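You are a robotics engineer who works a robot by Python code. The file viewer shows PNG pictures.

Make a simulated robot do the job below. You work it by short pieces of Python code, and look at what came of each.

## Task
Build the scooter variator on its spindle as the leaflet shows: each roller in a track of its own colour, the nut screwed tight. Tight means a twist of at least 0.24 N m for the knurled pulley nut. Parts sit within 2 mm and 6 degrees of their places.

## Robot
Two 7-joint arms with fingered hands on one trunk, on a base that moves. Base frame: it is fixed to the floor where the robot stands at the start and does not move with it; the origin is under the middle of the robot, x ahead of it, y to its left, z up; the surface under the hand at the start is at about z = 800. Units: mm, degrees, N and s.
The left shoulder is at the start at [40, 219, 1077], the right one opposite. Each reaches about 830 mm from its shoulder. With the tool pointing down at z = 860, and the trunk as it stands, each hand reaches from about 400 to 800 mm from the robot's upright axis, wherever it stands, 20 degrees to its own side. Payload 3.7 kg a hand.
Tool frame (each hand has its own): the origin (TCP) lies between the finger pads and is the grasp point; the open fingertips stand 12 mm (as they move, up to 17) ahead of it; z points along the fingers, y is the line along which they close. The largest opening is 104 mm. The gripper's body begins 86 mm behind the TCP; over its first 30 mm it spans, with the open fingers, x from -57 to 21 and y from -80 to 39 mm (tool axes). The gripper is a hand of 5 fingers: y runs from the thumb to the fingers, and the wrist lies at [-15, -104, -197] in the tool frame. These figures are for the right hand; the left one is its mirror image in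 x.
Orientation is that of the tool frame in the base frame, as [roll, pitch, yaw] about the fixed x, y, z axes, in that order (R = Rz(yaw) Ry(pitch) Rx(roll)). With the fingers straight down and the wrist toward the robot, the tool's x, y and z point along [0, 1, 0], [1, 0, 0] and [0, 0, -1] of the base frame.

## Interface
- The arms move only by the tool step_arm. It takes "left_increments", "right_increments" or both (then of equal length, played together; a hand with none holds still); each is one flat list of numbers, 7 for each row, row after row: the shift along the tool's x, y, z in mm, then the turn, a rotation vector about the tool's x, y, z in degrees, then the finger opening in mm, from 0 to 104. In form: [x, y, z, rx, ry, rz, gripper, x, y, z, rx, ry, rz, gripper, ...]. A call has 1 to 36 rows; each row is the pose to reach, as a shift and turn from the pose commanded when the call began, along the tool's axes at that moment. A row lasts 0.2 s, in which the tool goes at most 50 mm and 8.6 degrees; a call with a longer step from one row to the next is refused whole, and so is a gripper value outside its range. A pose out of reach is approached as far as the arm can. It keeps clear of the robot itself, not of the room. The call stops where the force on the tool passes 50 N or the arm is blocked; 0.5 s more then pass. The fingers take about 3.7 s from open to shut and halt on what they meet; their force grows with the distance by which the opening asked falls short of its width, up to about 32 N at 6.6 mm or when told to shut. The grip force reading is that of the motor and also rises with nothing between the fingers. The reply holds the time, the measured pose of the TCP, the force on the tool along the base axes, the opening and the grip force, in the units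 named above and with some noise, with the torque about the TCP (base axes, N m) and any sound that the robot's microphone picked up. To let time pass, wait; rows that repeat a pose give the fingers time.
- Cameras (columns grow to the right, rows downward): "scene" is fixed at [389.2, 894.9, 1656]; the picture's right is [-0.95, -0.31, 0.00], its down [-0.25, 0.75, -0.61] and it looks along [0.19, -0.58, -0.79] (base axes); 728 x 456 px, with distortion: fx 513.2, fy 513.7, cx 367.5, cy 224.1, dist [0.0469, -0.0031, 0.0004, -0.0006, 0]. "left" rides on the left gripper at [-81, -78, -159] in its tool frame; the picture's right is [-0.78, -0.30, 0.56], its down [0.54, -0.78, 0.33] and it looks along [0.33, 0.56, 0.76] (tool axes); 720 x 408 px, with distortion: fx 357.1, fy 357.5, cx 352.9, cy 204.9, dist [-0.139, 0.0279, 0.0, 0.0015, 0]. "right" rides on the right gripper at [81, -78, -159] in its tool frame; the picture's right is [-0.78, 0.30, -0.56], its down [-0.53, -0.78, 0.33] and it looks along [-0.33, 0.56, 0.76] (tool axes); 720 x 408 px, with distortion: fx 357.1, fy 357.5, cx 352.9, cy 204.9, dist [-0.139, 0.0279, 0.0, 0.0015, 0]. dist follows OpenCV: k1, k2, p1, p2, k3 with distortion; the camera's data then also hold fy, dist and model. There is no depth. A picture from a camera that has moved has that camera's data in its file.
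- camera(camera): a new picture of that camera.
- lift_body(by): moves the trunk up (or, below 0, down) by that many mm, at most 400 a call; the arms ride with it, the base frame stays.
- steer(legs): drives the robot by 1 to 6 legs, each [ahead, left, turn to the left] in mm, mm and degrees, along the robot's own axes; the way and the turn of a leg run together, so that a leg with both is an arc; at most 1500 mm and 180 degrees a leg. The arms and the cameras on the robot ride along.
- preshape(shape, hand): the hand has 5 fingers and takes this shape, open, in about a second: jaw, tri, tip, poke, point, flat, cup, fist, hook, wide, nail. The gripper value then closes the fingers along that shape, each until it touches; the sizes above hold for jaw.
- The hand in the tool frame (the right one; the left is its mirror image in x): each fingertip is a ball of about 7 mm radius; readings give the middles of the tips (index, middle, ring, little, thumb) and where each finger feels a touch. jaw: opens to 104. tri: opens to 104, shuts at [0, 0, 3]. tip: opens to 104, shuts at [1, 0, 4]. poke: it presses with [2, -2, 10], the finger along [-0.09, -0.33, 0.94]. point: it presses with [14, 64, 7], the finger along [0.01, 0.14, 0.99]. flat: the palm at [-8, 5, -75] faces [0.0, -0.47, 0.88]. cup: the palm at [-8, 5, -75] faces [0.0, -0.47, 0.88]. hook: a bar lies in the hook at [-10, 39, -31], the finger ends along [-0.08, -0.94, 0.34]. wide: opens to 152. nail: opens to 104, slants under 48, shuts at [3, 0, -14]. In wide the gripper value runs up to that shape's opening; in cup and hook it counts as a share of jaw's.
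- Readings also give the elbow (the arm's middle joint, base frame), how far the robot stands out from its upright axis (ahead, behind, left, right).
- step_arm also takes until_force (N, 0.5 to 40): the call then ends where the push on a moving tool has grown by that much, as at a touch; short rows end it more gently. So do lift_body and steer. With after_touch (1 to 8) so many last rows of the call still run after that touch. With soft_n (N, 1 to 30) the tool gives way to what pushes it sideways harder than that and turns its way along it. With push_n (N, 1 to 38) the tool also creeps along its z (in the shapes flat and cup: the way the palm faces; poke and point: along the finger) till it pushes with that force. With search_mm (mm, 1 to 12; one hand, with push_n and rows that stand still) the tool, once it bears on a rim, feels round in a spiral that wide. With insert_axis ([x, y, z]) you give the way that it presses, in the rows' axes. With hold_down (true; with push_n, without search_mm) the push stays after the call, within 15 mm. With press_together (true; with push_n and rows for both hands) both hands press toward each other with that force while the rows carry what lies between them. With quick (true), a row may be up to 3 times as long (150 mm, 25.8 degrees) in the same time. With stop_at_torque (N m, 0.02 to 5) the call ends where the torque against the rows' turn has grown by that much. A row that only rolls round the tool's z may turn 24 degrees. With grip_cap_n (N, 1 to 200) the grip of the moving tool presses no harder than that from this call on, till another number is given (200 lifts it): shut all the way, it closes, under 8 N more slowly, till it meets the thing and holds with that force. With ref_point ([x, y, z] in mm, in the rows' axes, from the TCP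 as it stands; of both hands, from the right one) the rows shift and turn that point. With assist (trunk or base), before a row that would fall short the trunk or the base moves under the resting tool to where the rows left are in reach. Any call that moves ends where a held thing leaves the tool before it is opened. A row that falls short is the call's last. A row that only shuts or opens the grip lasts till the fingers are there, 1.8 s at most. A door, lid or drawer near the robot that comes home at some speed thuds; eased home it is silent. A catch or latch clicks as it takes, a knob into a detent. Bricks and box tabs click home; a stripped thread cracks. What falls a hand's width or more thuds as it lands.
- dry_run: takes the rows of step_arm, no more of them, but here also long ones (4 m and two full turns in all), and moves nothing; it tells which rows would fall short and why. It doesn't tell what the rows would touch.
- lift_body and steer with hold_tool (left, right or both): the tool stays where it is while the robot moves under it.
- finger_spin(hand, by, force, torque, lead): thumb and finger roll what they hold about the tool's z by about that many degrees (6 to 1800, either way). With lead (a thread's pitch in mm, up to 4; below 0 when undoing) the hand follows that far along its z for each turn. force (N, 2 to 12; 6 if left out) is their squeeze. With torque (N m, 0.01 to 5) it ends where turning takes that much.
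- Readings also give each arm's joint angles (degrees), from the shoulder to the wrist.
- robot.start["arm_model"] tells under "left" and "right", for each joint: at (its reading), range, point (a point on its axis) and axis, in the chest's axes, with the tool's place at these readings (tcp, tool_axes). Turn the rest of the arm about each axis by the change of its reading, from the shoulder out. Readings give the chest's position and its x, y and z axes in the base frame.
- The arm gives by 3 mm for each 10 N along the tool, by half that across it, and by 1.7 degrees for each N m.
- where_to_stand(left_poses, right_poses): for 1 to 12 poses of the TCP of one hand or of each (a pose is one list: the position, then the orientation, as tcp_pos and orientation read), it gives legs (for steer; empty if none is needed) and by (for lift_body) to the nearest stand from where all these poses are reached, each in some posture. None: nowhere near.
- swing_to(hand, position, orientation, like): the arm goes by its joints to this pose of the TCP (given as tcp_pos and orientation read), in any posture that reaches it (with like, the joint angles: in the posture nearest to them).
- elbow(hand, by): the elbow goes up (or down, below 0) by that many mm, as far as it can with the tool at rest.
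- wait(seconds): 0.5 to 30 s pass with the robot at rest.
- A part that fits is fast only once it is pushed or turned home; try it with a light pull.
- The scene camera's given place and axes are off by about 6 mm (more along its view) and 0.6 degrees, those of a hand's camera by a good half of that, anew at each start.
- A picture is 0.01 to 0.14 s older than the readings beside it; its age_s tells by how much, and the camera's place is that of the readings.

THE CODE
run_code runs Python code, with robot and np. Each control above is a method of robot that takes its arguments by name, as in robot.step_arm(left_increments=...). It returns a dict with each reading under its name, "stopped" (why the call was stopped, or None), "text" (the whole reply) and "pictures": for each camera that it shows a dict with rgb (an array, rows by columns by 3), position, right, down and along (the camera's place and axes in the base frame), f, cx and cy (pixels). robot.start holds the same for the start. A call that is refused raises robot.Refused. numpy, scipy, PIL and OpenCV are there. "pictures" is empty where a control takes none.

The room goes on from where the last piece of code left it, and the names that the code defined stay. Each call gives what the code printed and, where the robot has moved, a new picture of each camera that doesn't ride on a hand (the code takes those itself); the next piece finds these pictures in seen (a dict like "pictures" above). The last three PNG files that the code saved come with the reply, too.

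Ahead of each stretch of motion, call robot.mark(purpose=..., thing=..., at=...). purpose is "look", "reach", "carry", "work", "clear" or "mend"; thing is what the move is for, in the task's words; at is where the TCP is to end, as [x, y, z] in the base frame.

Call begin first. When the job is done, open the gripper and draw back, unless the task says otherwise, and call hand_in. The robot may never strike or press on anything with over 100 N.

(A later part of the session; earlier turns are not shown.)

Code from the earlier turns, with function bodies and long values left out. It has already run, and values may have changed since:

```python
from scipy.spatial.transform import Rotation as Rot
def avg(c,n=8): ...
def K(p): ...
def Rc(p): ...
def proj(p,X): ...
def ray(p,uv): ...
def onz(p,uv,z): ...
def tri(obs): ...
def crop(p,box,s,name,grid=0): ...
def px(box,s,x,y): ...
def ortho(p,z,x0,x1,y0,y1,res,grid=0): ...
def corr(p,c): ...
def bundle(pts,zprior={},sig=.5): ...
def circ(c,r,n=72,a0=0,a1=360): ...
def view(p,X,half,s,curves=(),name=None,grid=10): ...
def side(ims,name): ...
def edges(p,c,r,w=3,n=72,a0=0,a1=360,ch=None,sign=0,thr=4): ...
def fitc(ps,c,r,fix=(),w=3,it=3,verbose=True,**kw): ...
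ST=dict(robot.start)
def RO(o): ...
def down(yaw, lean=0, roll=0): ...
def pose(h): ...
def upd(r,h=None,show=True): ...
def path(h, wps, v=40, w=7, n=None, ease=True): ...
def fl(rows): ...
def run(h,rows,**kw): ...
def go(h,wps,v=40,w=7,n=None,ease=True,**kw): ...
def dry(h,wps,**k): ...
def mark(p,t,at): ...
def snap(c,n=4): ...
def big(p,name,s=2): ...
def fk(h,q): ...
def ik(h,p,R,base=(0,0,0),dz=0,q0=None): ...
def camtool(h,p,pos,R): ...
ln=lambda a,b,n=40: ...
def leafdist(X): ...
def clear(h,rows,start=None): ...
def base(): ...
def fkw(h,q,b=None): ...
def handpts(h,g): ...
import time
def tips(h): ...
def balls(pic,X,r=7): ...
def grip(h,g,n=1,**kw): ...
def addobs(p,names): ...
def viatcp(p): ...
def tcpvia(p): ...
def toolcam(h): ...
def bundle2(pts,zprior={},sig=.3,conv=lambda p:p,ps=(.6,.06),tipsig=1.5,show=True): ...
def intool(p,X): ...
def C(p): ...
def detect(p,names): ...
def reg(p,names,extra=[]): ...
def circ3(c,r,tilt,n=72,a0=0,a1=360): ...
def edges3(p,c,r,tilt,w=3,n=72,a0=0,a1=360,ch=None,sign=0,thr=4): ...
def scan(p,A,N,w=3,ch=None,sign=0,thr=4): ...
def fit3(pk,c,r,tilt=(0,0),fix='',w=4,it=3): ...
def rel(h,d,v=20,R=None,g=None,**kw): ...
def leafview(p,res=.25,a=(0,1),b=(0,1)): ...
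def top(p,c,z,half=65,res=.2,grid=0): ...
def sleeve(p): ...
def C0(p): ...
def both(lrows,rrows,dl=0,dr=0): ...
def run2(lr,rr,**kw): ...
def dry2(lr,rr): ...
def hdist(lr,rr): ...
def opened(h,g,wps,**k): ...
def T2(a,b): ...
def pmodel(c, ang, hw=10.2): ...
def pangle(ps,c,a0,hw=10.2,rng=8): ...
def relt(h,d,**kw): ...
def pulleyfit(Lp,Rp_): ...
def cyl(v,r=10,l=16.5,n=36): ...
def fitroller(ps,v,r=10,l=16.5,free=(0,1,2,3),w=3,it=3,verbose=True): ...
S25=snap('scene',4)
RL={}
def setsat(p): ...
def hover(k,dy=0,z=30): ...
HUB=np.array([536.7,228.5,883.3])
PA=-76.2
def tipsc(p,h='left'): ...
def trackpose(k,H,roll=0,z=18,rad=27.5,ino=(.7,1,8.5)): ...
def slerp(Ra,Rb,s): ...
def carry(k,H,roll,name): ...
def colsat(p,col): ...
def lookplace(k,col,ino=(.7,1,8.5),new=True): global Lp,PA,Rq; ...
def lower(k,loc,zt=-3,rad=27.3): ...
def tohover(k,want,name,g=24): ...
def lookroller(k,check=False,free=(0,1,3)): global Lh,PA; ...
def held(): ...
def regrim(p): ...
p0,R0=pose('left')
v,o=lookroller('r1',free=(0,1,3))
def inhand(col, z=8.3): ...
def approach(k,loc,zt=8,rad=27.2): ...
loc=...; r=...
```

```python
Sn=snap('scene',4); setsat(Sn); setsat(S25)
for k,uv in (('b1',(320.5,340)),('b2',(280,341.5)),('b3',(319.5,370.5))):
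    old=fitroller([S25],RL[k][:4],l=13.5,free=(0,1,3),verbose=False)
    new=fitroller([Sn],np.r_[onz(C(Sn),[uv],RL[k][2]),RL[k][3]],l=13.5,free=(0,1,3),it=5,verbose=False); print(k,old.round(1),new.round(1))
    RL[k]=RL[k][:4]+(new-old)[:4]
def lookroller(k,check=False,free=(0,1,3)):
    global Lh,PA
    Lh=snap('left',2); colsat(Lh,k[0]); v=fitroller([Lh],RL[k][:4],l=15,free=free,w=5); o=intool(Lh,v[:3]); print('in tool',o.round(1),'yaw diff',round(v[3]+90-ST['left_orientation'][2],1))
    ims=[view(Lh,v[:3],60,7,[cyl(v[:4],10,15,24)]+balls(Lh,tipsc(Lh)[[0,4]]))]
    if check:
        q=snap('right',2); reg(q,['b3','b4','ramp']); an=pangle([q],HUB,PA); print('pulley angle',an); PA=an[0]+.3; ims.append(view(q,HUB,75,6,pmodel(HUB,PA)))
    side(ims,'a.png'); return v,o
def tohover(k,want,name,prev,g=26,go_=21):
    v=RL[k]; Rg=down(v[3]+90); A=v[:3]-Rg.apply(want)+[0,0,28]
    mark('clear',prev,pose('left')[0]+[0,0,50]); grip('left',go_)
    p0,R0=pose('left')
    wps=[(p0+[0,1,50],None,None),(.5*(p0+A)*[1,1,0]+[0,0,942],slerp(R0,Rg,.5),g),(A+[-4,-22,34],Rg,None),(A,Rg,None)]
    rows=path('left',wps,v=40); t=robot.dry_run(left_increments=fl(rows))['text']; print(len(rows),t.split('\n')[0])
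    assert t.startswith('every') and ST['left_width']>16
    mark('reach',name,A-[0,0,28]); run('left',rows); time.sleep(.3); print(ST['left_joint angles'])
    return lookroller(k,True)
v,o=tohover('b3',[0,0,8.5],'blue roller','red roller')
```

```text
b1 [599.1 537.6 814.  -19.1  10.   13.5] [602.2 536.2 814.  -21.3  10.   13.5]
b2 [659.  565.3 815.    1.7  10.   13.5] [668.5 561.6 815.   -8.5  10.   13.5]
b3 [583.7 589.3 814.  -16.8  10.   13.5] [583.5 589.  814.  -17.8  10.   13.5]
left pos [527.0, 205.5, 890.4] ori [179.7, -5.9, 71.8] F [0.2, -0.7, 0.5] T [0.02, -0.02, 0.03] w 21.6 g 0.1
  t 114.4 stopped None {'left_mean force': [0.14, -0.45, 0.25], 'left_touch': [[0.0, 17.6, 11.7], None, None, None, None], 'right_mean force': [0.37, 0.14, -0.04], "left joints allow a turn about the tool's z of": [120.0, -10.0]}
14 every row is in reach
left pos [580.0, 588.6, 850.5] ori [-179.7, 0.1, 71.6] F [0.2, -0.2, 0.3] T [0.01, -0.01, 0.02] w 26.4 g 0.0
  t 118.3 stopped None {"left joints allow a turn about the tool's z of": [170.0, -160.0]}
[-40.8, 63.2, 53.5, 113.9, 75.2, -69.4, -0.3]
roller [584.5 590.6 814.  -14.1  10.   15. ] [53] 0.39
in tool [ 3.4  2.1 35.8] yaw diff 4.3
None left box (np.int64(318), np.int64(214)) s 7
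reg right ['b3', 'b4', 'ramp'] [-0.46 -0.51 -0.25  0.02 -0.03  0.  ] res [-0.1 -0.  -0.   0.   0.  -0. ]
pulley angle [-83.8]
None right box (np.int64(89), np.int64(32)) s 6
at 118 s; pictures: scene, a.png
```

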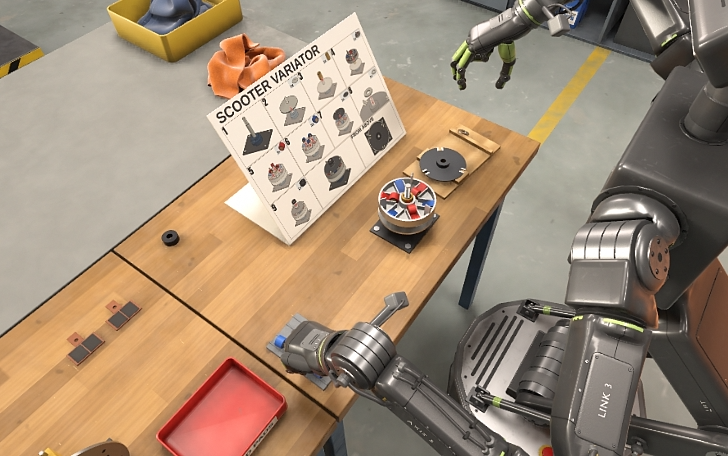

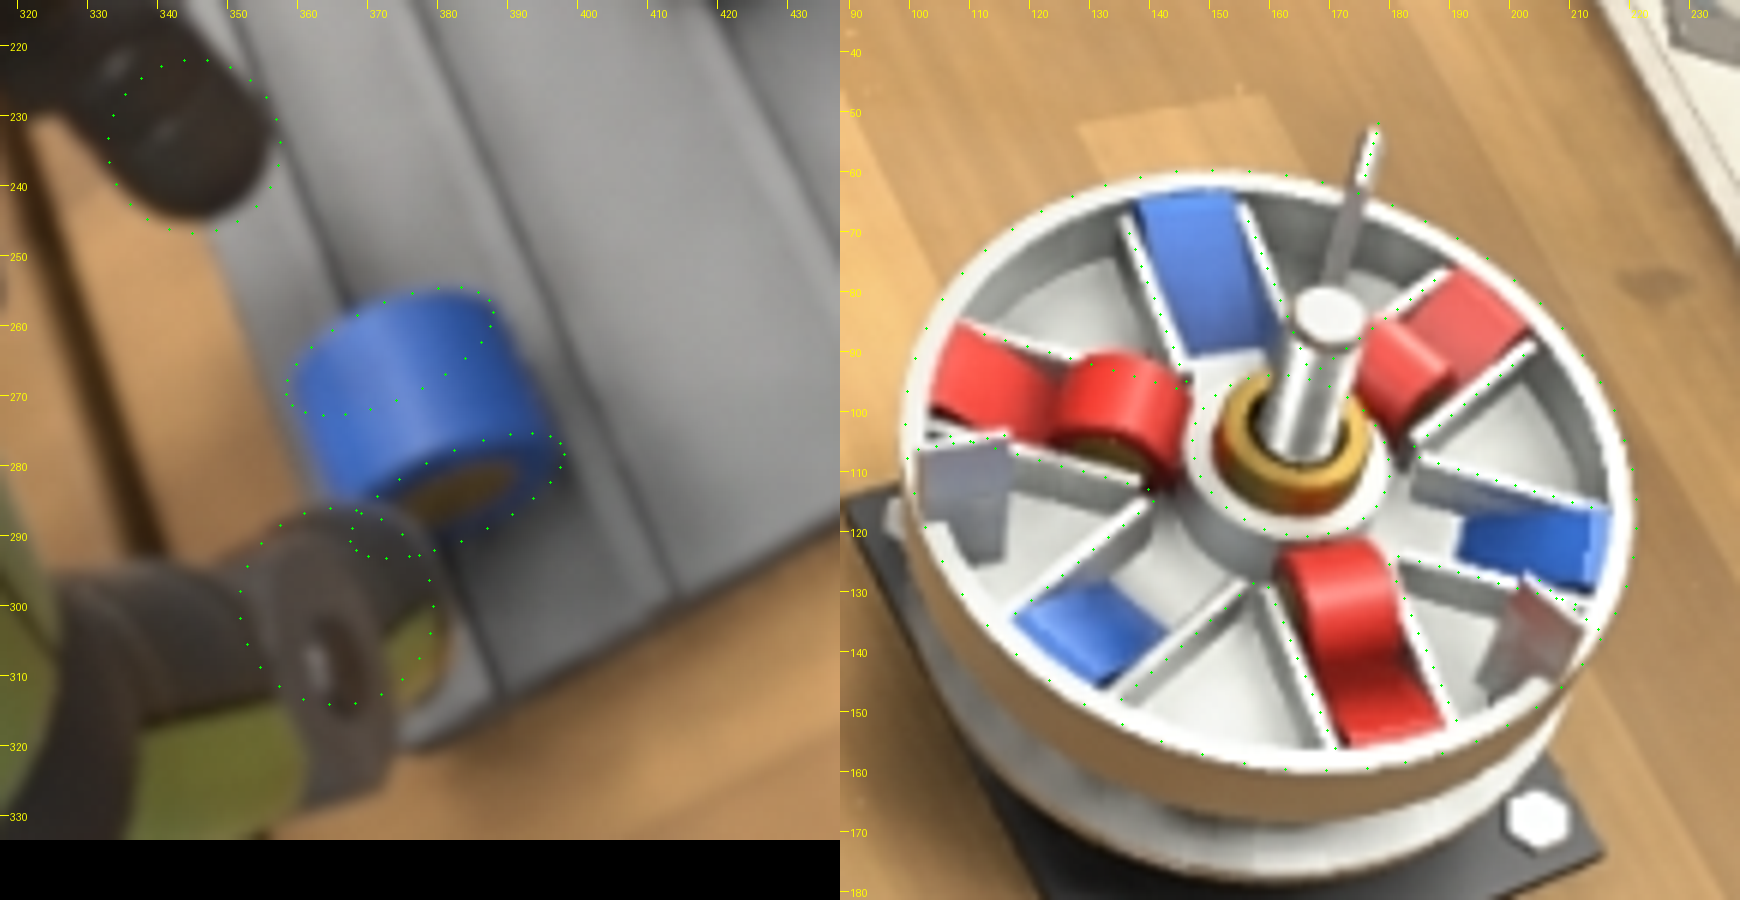

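```python
def pick(k,o,want=(0,0,8.3),dyaw=0):
    p0,R0=pose('left')
    go('left',[(p0+R0.apply(o-np.array(want)),Rot.from_euler('z',dyaw,degrees=True)*R0,None)],v=9)
    v,o=lookroller(k)
    assert abs(o[0])<2.6 and abs(o[1])<5 and abs(o[2]-8)<2.3
    grip('left',0,1,grip_cap_n=8); assert held(); return o
def lookplace(k,col,z=8.3):
    global Lp,Rq,PA
    Lp=snap('left',2); Rq=snap('right',2); reg(Rq,['b3','b4','ramp'])
    ino=inhand(col,z); tc=ST['left_touch']; ino[1]=.5*ino[1]+.25*(tc[0][1]+tc[4][1]) if tc[0] and tc[4] else ino[1]
    t,R=tcpvia(Lp); t=t+regrim(Lp)
    an=pangle([Lp,Rq],HUB,PA); print('angle',an)
    if abs(an[0]-an[1])<1.8: PA=float(np.mean(an))
    ey=R.apply([0,1,0]); v0=np.r_[t+R.apply(ino),np.degrees(np.arctan2(ey[1],ey[0]))]
    loc=Rot.from_euler('z',PA+k,degrees=True).inv().apply(v0[:3]-HUB); print('roller radial, lateral, z',loc.round(1),'in hand',ino.round(1))
    cs=pmodel(HUB,PA)+[cyl(v0,10,15,24)]
    side([view(Lp,v0[:3]-[0,0,10],80,6,cs),view(Rq,v0[:3]-[0,0,10],55,8,cs)],'a.png')
    return loc
og=pick('b3',o,dyaw=1.5)
r=carry(150,60,0,'blue roller')
if not r['stopped']: loc=lookplace(150,'b',og[2])
```

```text
left pos [585.0, 593.1, 824.5] ori [-179.7, 0.4, 72.9] F [-0.6, -0.2, 1.2] T [-0.02, 0.05, 0.03] w 26.4 g 0.0
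  t 119.7 stopped None {"left joints allow a turn about the tool's z of": [170.0, -160.0]}
roller [584.5 590.8 814.  -17.1  10.   15. ] [55] 0.4
in tool [-1.2 -1.   9.6] yaw diff -0.0
None left box (np.int64(303), np.int64(207)) s 7
left pos [584.9, 593.0, 824.5] ori [-179.7, 0.3, 72.9] F [-0.1, -0.2, -0.8] T [-0.02, -0.02, 0.01] w 12.6 g 8.1
  t 121.2 stopped None {'left_mean force': [0.01, 0.07, 0.13], 'left_touch': [[-0.5, 6.8, 3.9], None, None, None, [-0.2, -8.1, 2.0]], 'right_mean force': [0.1, 0.16, -0.13], "left joints allow a turn about the tool's z of": [170.0, -160.0]}
13 every row is in reach
left pos [547.0, 252.8, 908.7] ori [-180.0, -0.1, 66.9] F [-0.1, 0.6, -0.6] T [0.01, 0.05, 0.0] w 12.3 g 8.2
  t 124.8 stopped None {'left_touch': [[-1.1, 7.3, 3.7], None, None, None, [0.2, -8.2, 2.5]], "left joints allow a turn about the tool's z of": [150.0, -50.0]}
[-50.2, 129.4, 51.3, 134.4, 64.0, -59.5, 83.9]
reg right ['b3', 'b4', 'ramp'] [-0.02 -0.52 -0.07  0.02 -0.    0.01] res [-0. -0.  0. -0. -0. -0.]
roller [-1.2  0.4  9.6 90.  10.  15.2] [44] 0.55
shift [ 0.1 -0.  -0.3]
angle [-83.5, -83.8]
roller radial, lateral, z [24.5 -1.3 14.5] in hand [-1.2 -0.   9.6]
None left box (np.int64(292), np.int64(189)) s 6
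None right box (np.int64(102), np.int64(28)) s 8
at 125 s; pictures: scene, a.png
```

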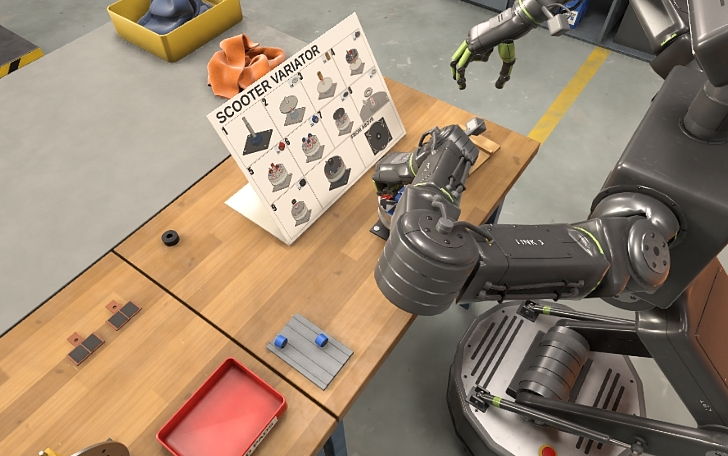

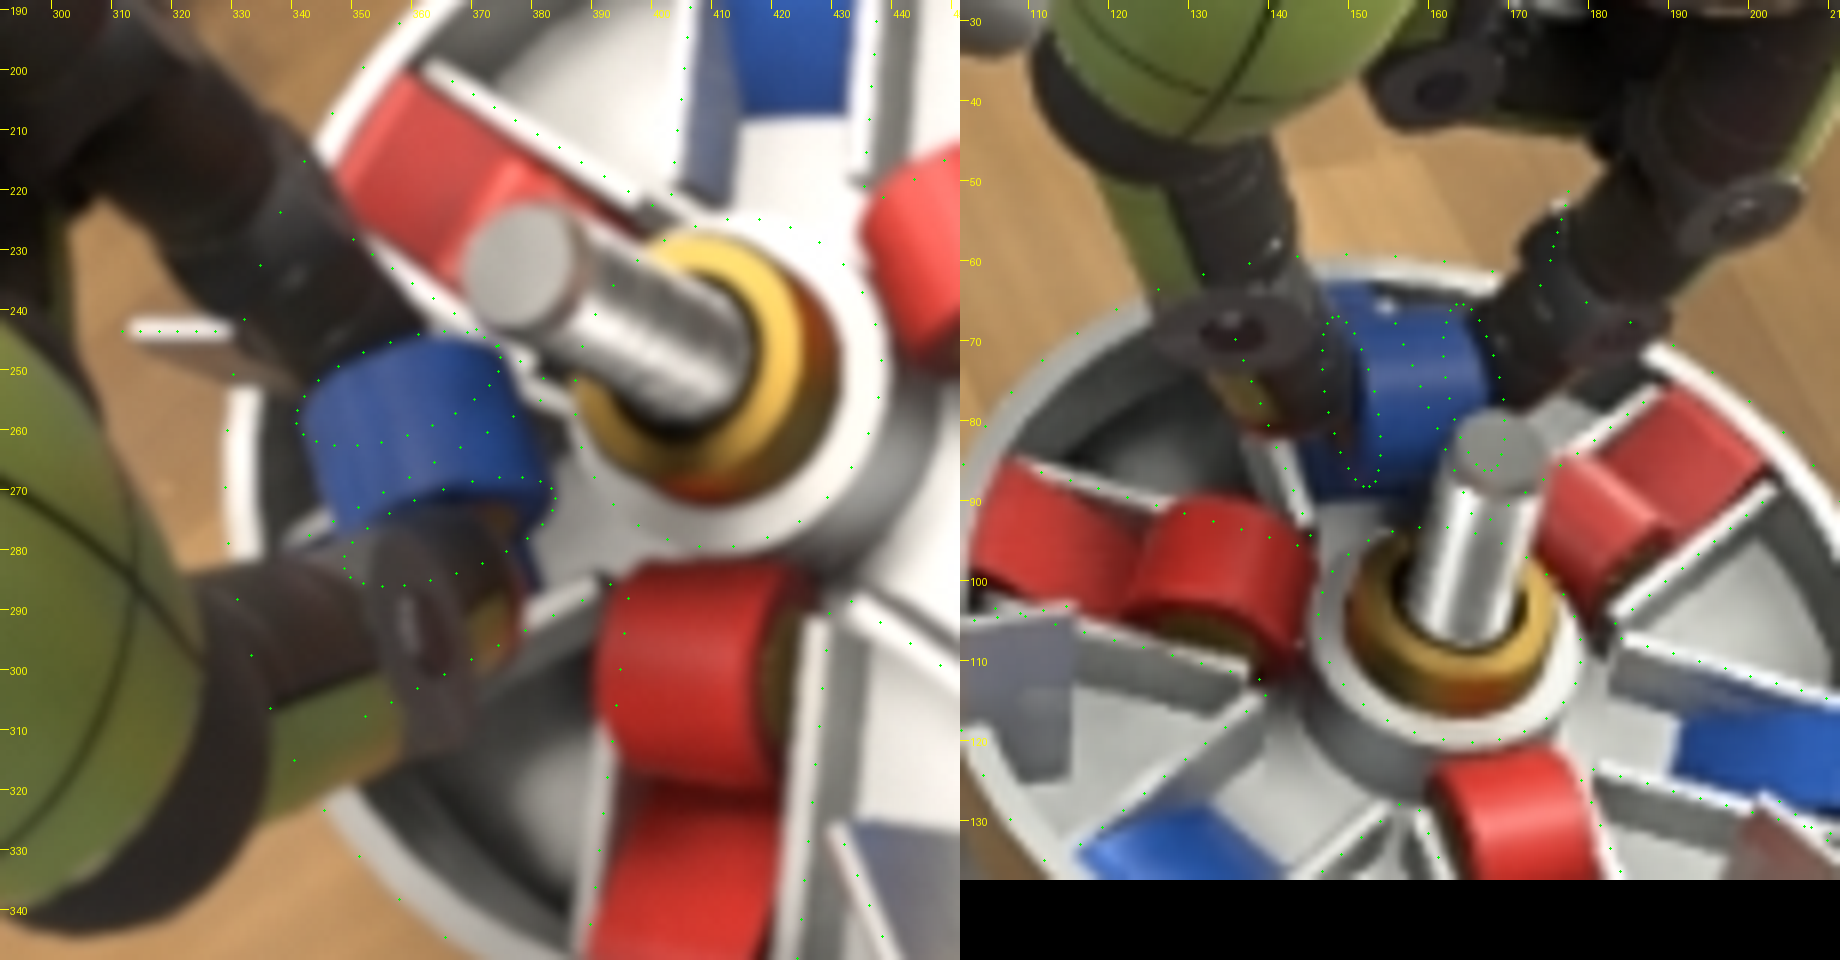

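```python
r=lower(150,loc,zt=-1.5,rad=26.8)
loc=lookplace(150,'b',og[2])
```

```text
left pos [548.0, 255.4, 895.3] ori [-180.0, -0.1, 66.9] F [-0.6, 0.2, 0.8] T [0.01, -0.01, 0.04] w 12.3 g 8.4
  t 126.3 stopped stopped in row 4 (left hand): the force on the tool changed by as much as was asked; the commanded pose now lies on the row's line, as far along as the tool got {'left_touch': [[-1.3, 6.8, 3.9], None, None, None, [-1.3, -7.9, 4.0]], "left joints allow a turn about the tool's z of": [140.0, -50.0], 'stopped in row 4 (left hand)': "the force on the tool changed by as much as was asked; the commanded pose now lies on the row's line, as far along as the tool got"}
reg right ['b3', 'b4', 'ramp'] [-0.04 -0.56 -0.02  0.02 -0.    0.02] res [-0.  -0.1  0.   0.  -0.  -0. ]
roller [-1.   0.3  9.6 90.  10.  15.2] [41] 0.62
shift [1.5 0.3 0.1]
angle [-83.0, -83.1]
roller radial, lateral, z [26.7 -0.6  2. ] in hand [-1.  -0.1  9.6]
None left box (np.int64(291), np.int64(189)) s 6
None right box (np.int64(98), np.int64(34)) s 8
at 126 s; pictures: scene, a.png
```

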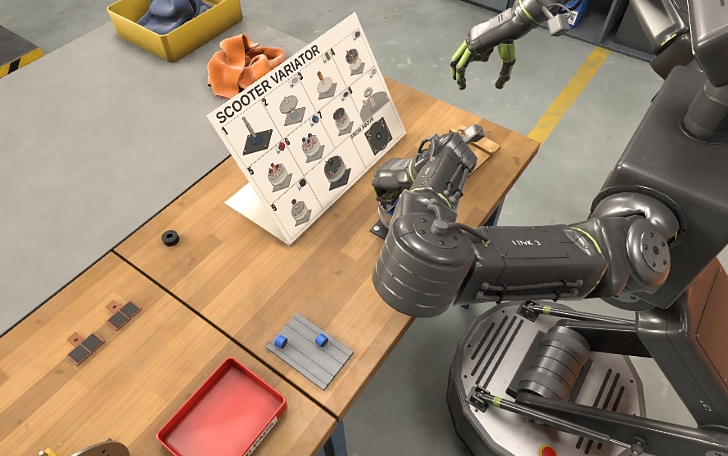

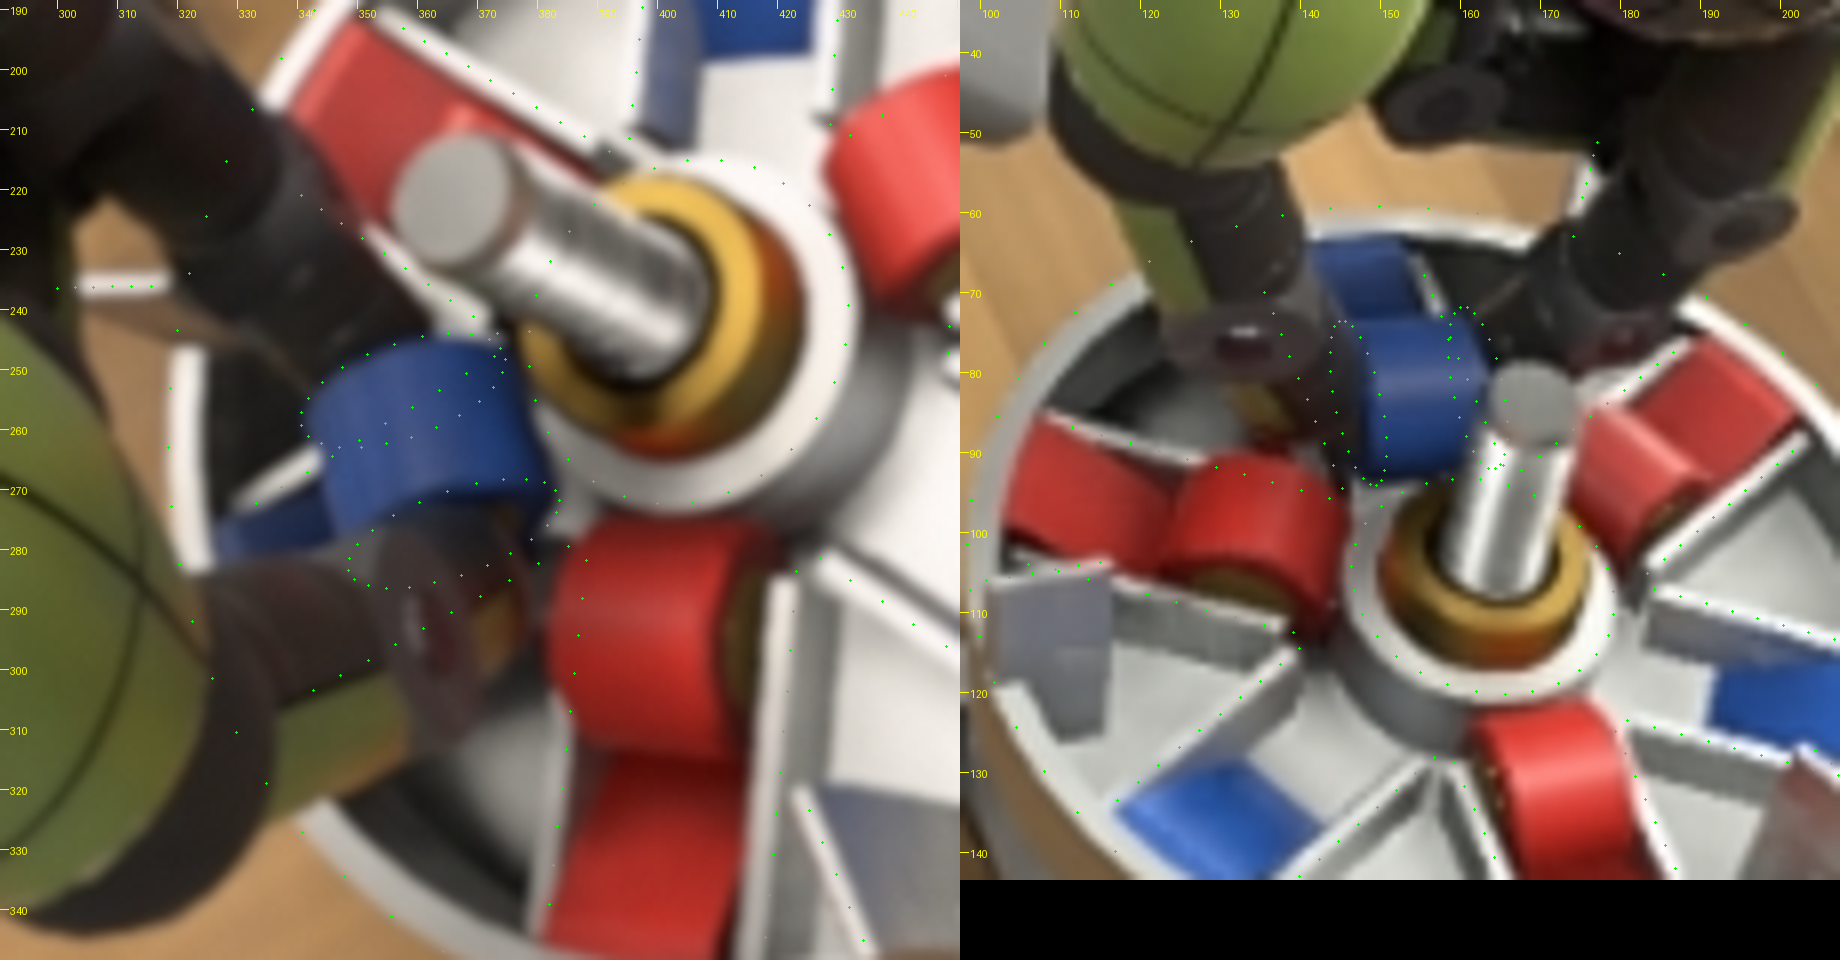

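```python
p0,R0=pose('left'); d=Rot.from_euler('z',PA+150,degrees=True).apply([-.4,.8,0])
r=go('left',[(p0+d+[0,0,-1],None,None),(p0+d+[0,0,-3.8],None,None)],v=2.5,ease=False,until_force=4)
loc=lookplace(150,'b',og[2])
```

```text
left pos [546.2, 255.1, 893.2] ori [179.8, -0.1, 67.0] F [1.9, 1.8, 2.6] T [-0.02, -0.04, 0.05] w 12.4 g 8.2
  t 127.1 stopped None {'left_touch': [[-0.5, 6.9, 3.9], None, None, None, [-1.7, -7.6, 2.1]], "left joints allow a turn about the tool's z of": [140.0, -50.0]}
reg right ['b3', 'b4', 'ramp'] [-0.01 -0.58 -0.04  0.02 -0.    0.02] res [-0.  -0.1  0.   0.  -0.   0. ]
roller [-0.7  1.1  9.6 90.  10.  15.2] [42] 0.6
shift [-0.5  0.6  0.6]
angle [-80.1, -80.5]
roller radial, lateral, z [27.5 -1.5 -0.5] in hand [-0.7  0.4  9.6]
None left box (np.int64(291), np.int64(189)) s 6
None right box (np.int64(97), np.int64(35)) s 8
at 127 s; pictures: scene, a.png
```

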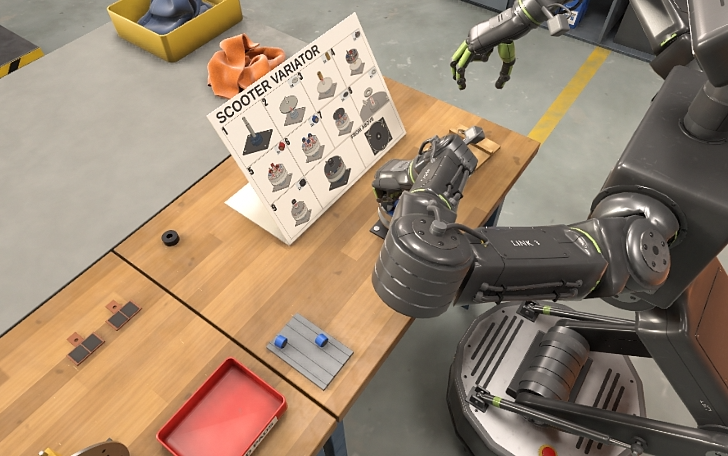

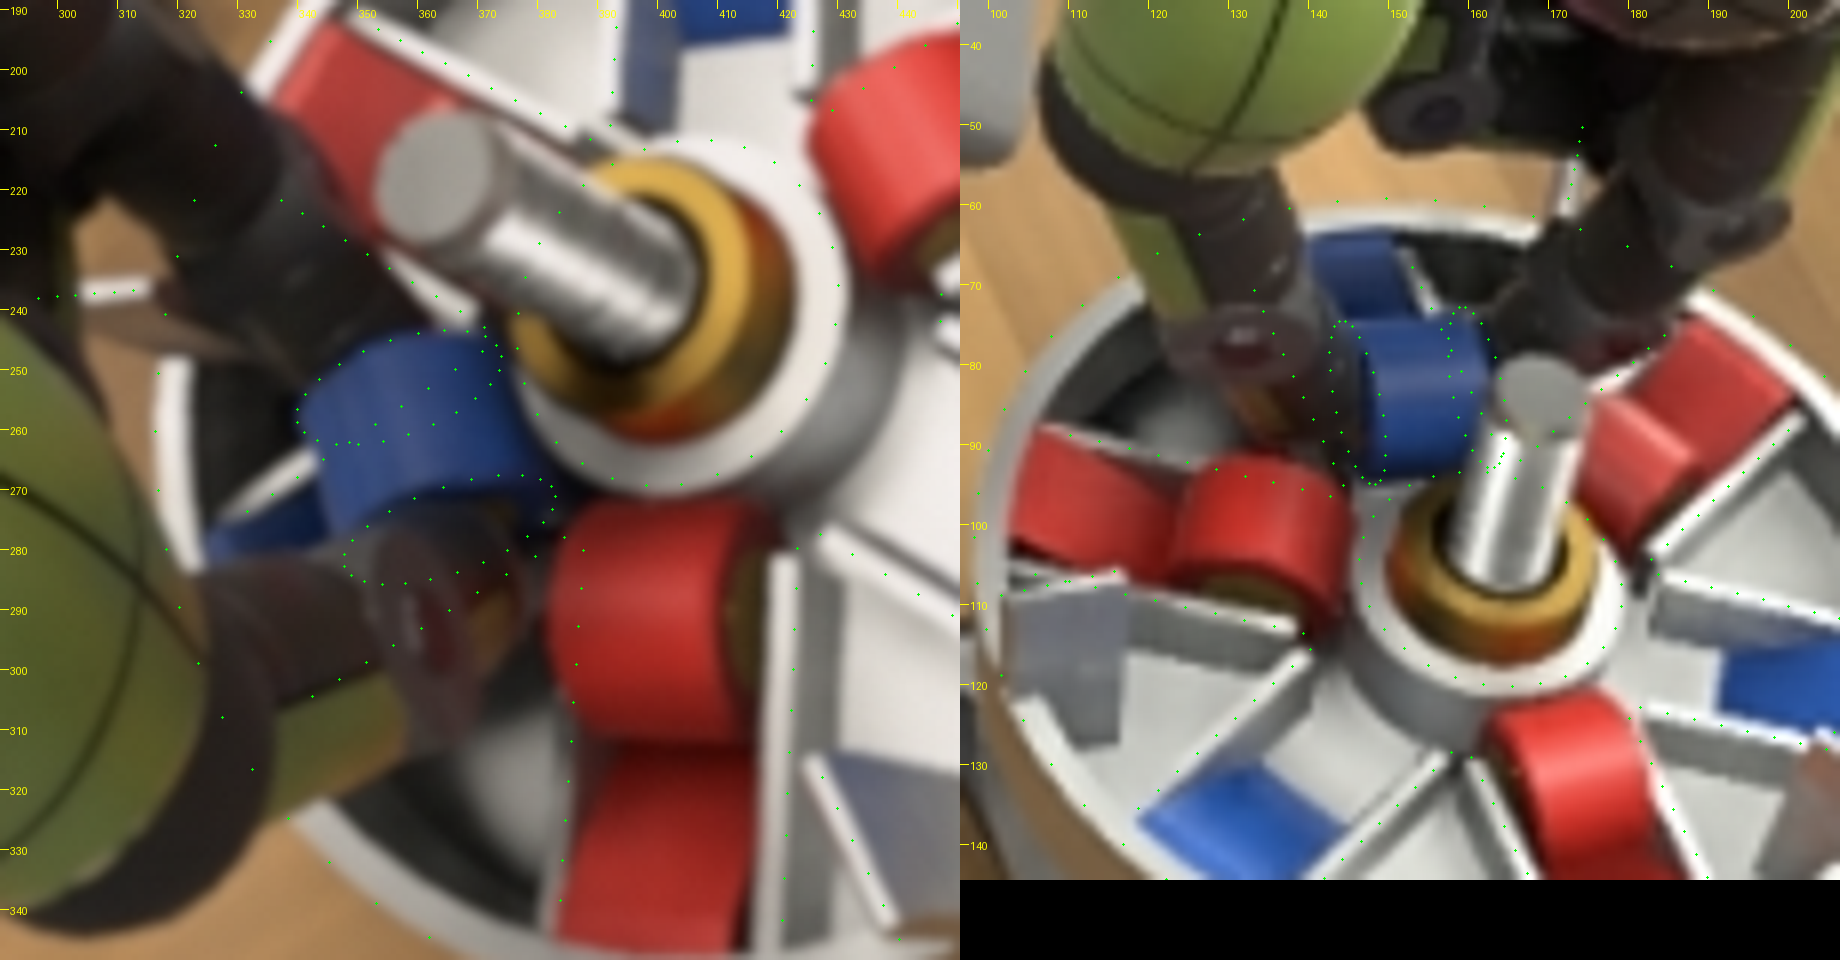

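```python
v,o=tohover('b1',[0,0,8.5],'blue roller','blue roller',go_=20)
```

```text
left pos [545.6, 255.8, 890.4] ori [-180.0, -0.1, 67.0] F [0.2, 1.0, 0.9] T [0.02, -0.02, 0.0] w 22.1 g 0.0
  t 128.3 stopped None {'left_mean force': [0.75, 0.15, 0.84], 'right_mean force': [0.04, -0.21, -0.07], "left joints allow a turn about the tool's z of": [140.0, -50.0]}
12 every row is in reach
left pos [604.3, 534.9, 850.6] ori [179.9, -0.2, 63.8] F [-0.1, 0.8, 0.3] T [0.0, 0.01, 0.0] w 25.1 g 0.0
  t 131.8 stopped None {"left joints allow a turn about the tool's z of": [170.0, -160.0]}
[-35.8, 72.1, 42.4, 113.6, 77.6, -63.4, 1.4]
roller [600.8 538.4 814.  -20.5  10.   15. ] [48] 0.32
in tool [ 1.9 -3.8 36.4] yaw diff 5.7
None left box (np.int64(324), np.int64(222)) s 7
reg right ['b3', 'b4', 'ramp'] [-1.24 -0.32 -0.27  0.02 -0.07 -0.03] res [-0.1  0.1 -0.2  0.1  0.1 -0.2]
pulley angle [-80.5]
None right box (np.int64(89), np.int64(32)) s 6
at 132 s; pictures: scene, a.png
```

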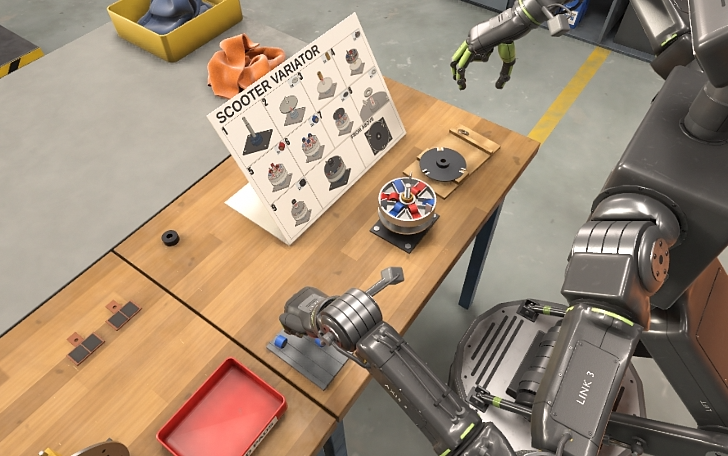

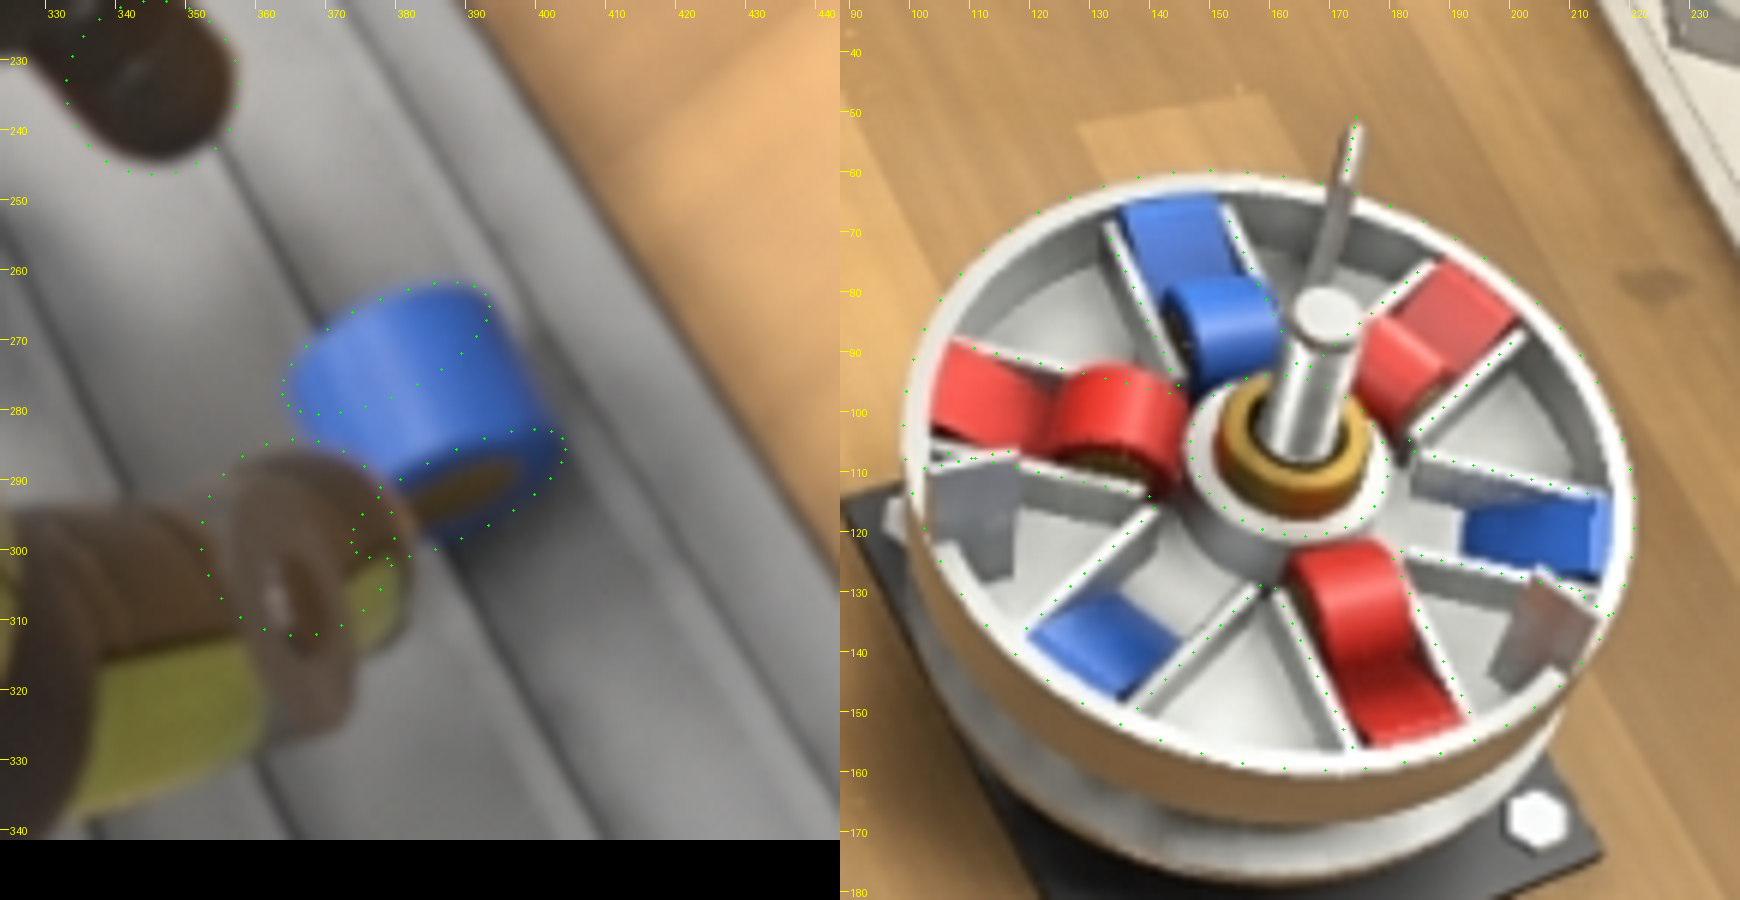

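```python
og=pick('b1',o,want=(0,0,8),dyaw=4)
r=carry(270,0,6,'blue roller')
if not r['stopped']: loc=lookplace(270,'b',og[2])
```

```text
left pos [600.6, 539.7, 823.7] ori [179.6, -0.1, 67.9] F [0.0, 0.5, -0.7] T [0.01, -0.04, 0.02] w 25.1 g 0.0
  t 133.1 stopped None {"left joints allow a turn about the tool's z of": [170.0, -180.0]}
roller [601.4 537.9 814.  -21.5  10.   15. ] [54] 0.28
in tool [-0.2  0.8  8. ] yaw diff 0.6
None left box (np.int64(299), np.int64(204)) s 7
left pos [600.6, 539.7, 823.8] ori [179.6, -0.2, 67.8] F [-0.5, -0.3, 0.5] T [0.02, -0.01, 0.03] w 8.5 g 7.6
  t 134.6 stopped None {'left_mean force': [0.15, 0.04, 0.13], 'left_touch': [[-1.3, 7.0, 4.4], None, None, None, [0.2, -7.9, 2.9]], 'right_mean force': [0.0, 0.17, 0.15], "left joints allow a turn about the tool's z of": [170.0, -180.0]}
13 every row is in reach
left pos [509.8, 225.1, 910.2] ori [-179.8, -5.7, 9.8] F [0.5, 0.5, 0.3] T [0.01, 0.05, 0.0] w 7.3 g 7.9
  t 138.3 stopped None {'left_touch': [[-0.8, 7.8, 4.3], None, None, None, [0.6, -8.0, 2.6]], "left joints allow a turn about the tool's z of": [90.0, -80.0]}
[-49.0, 125.9, 48.9, 129.6, 95.5, -34.8, 4.5]
reg right ['b3', 'b4', 'ramp'] [ 0.29  0.36 -0.37 -0.01  0.   -0.01] res [-0.1  0.   0.  -0.   0.1  0.1]
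roller [-0.3 -0.5  8.  90.  10.  15.2] [41] 0.65
shift [-0.  -1.7  1.2]
angle [-80.4, -80.2]
roller radial, lateral, z [26.6  0.  18.7] in hand [-0.3 -0.3  8. ]
None left box (np.int64(290), np.int64(189)) s 6
None right box (np.int64(91), np.int64(63)) s 8
at 138 s; pictures: scene, a.png
```

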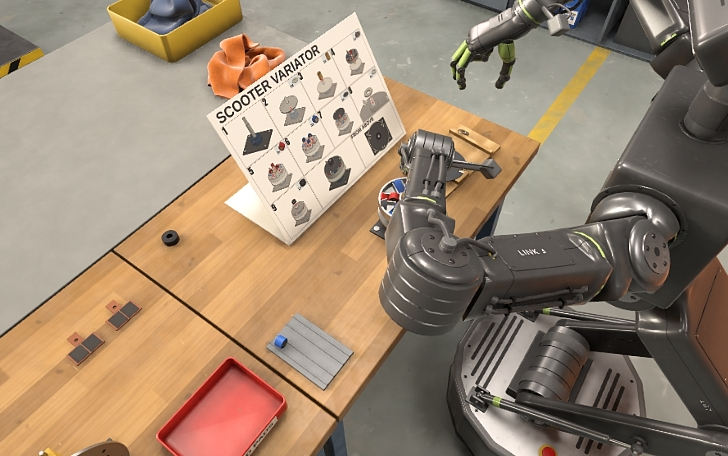

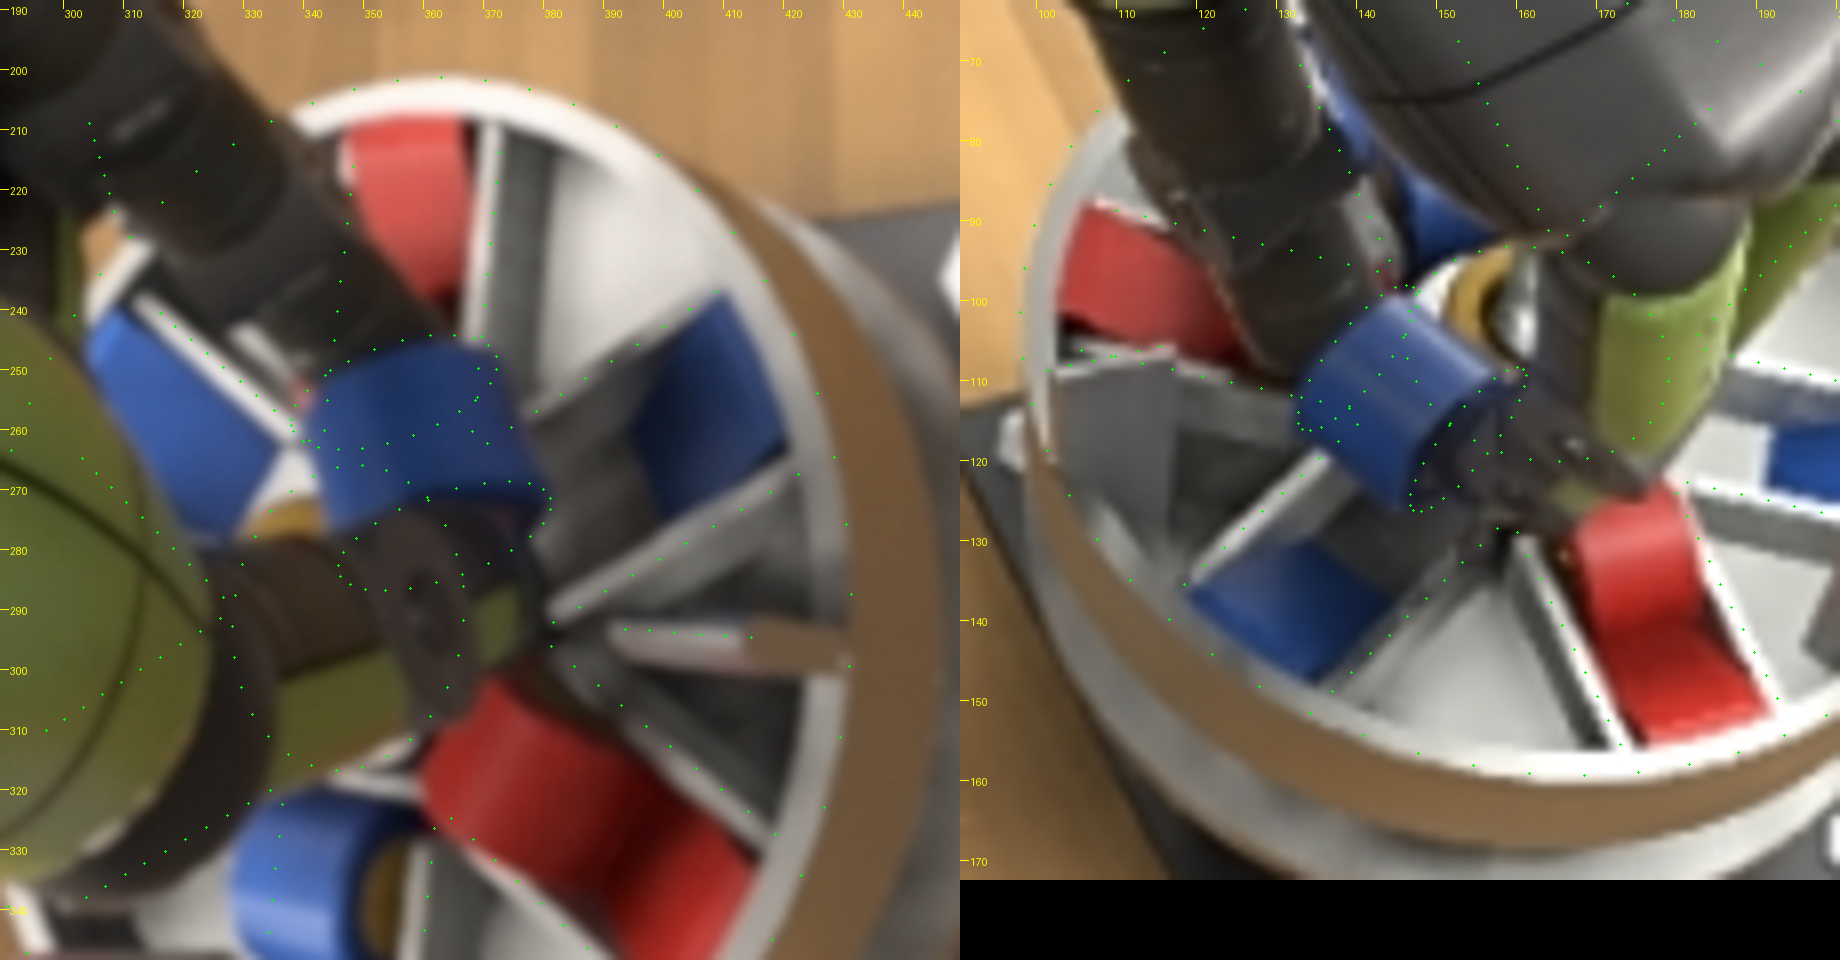

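```python
r=lower(270,loc,zt=-1,rad=27.4)
loc=lookplace(270,'b',og[2])
```

```text
left pos [508.5, 223.4, 890.2] ori [-179.8, -5.7, 9.8] F [1.7, -0.2, 1.5] T [0.03, 0.04, 0.01] w 7.3 g 8.1
  t 139.7 stopped None {'left_touch': [[-1.0, 7.2, 4.1], None, None, None, [-1.2, -8.1, 2.8]], "left joints allow a turn about the tool's z of": [90.0, 0.0]}
reg right ['b3', 'b4', 'ramp'] [ 0.26  0.3  -0.35 -0.01  0.   -0.01] res [-0.1  0.   0.  -0.   0.1  0.1]
roller [-0.9 -0.9  8.  90.  10.  15.2] [28] 0.5
shift [ 0.3  0.2 -0.2]
angle [-81.7, -80.0]
roller radial, lateral, z [29.3  0.5 -1.7] in hand [-0.9 -0.7  8. ]
None left box (np.int64(291), np.int64(189)) s 6
None right box (np.int64(87), np.int64(77)) s 8
at 140 s; pictures: scene, a.png
```

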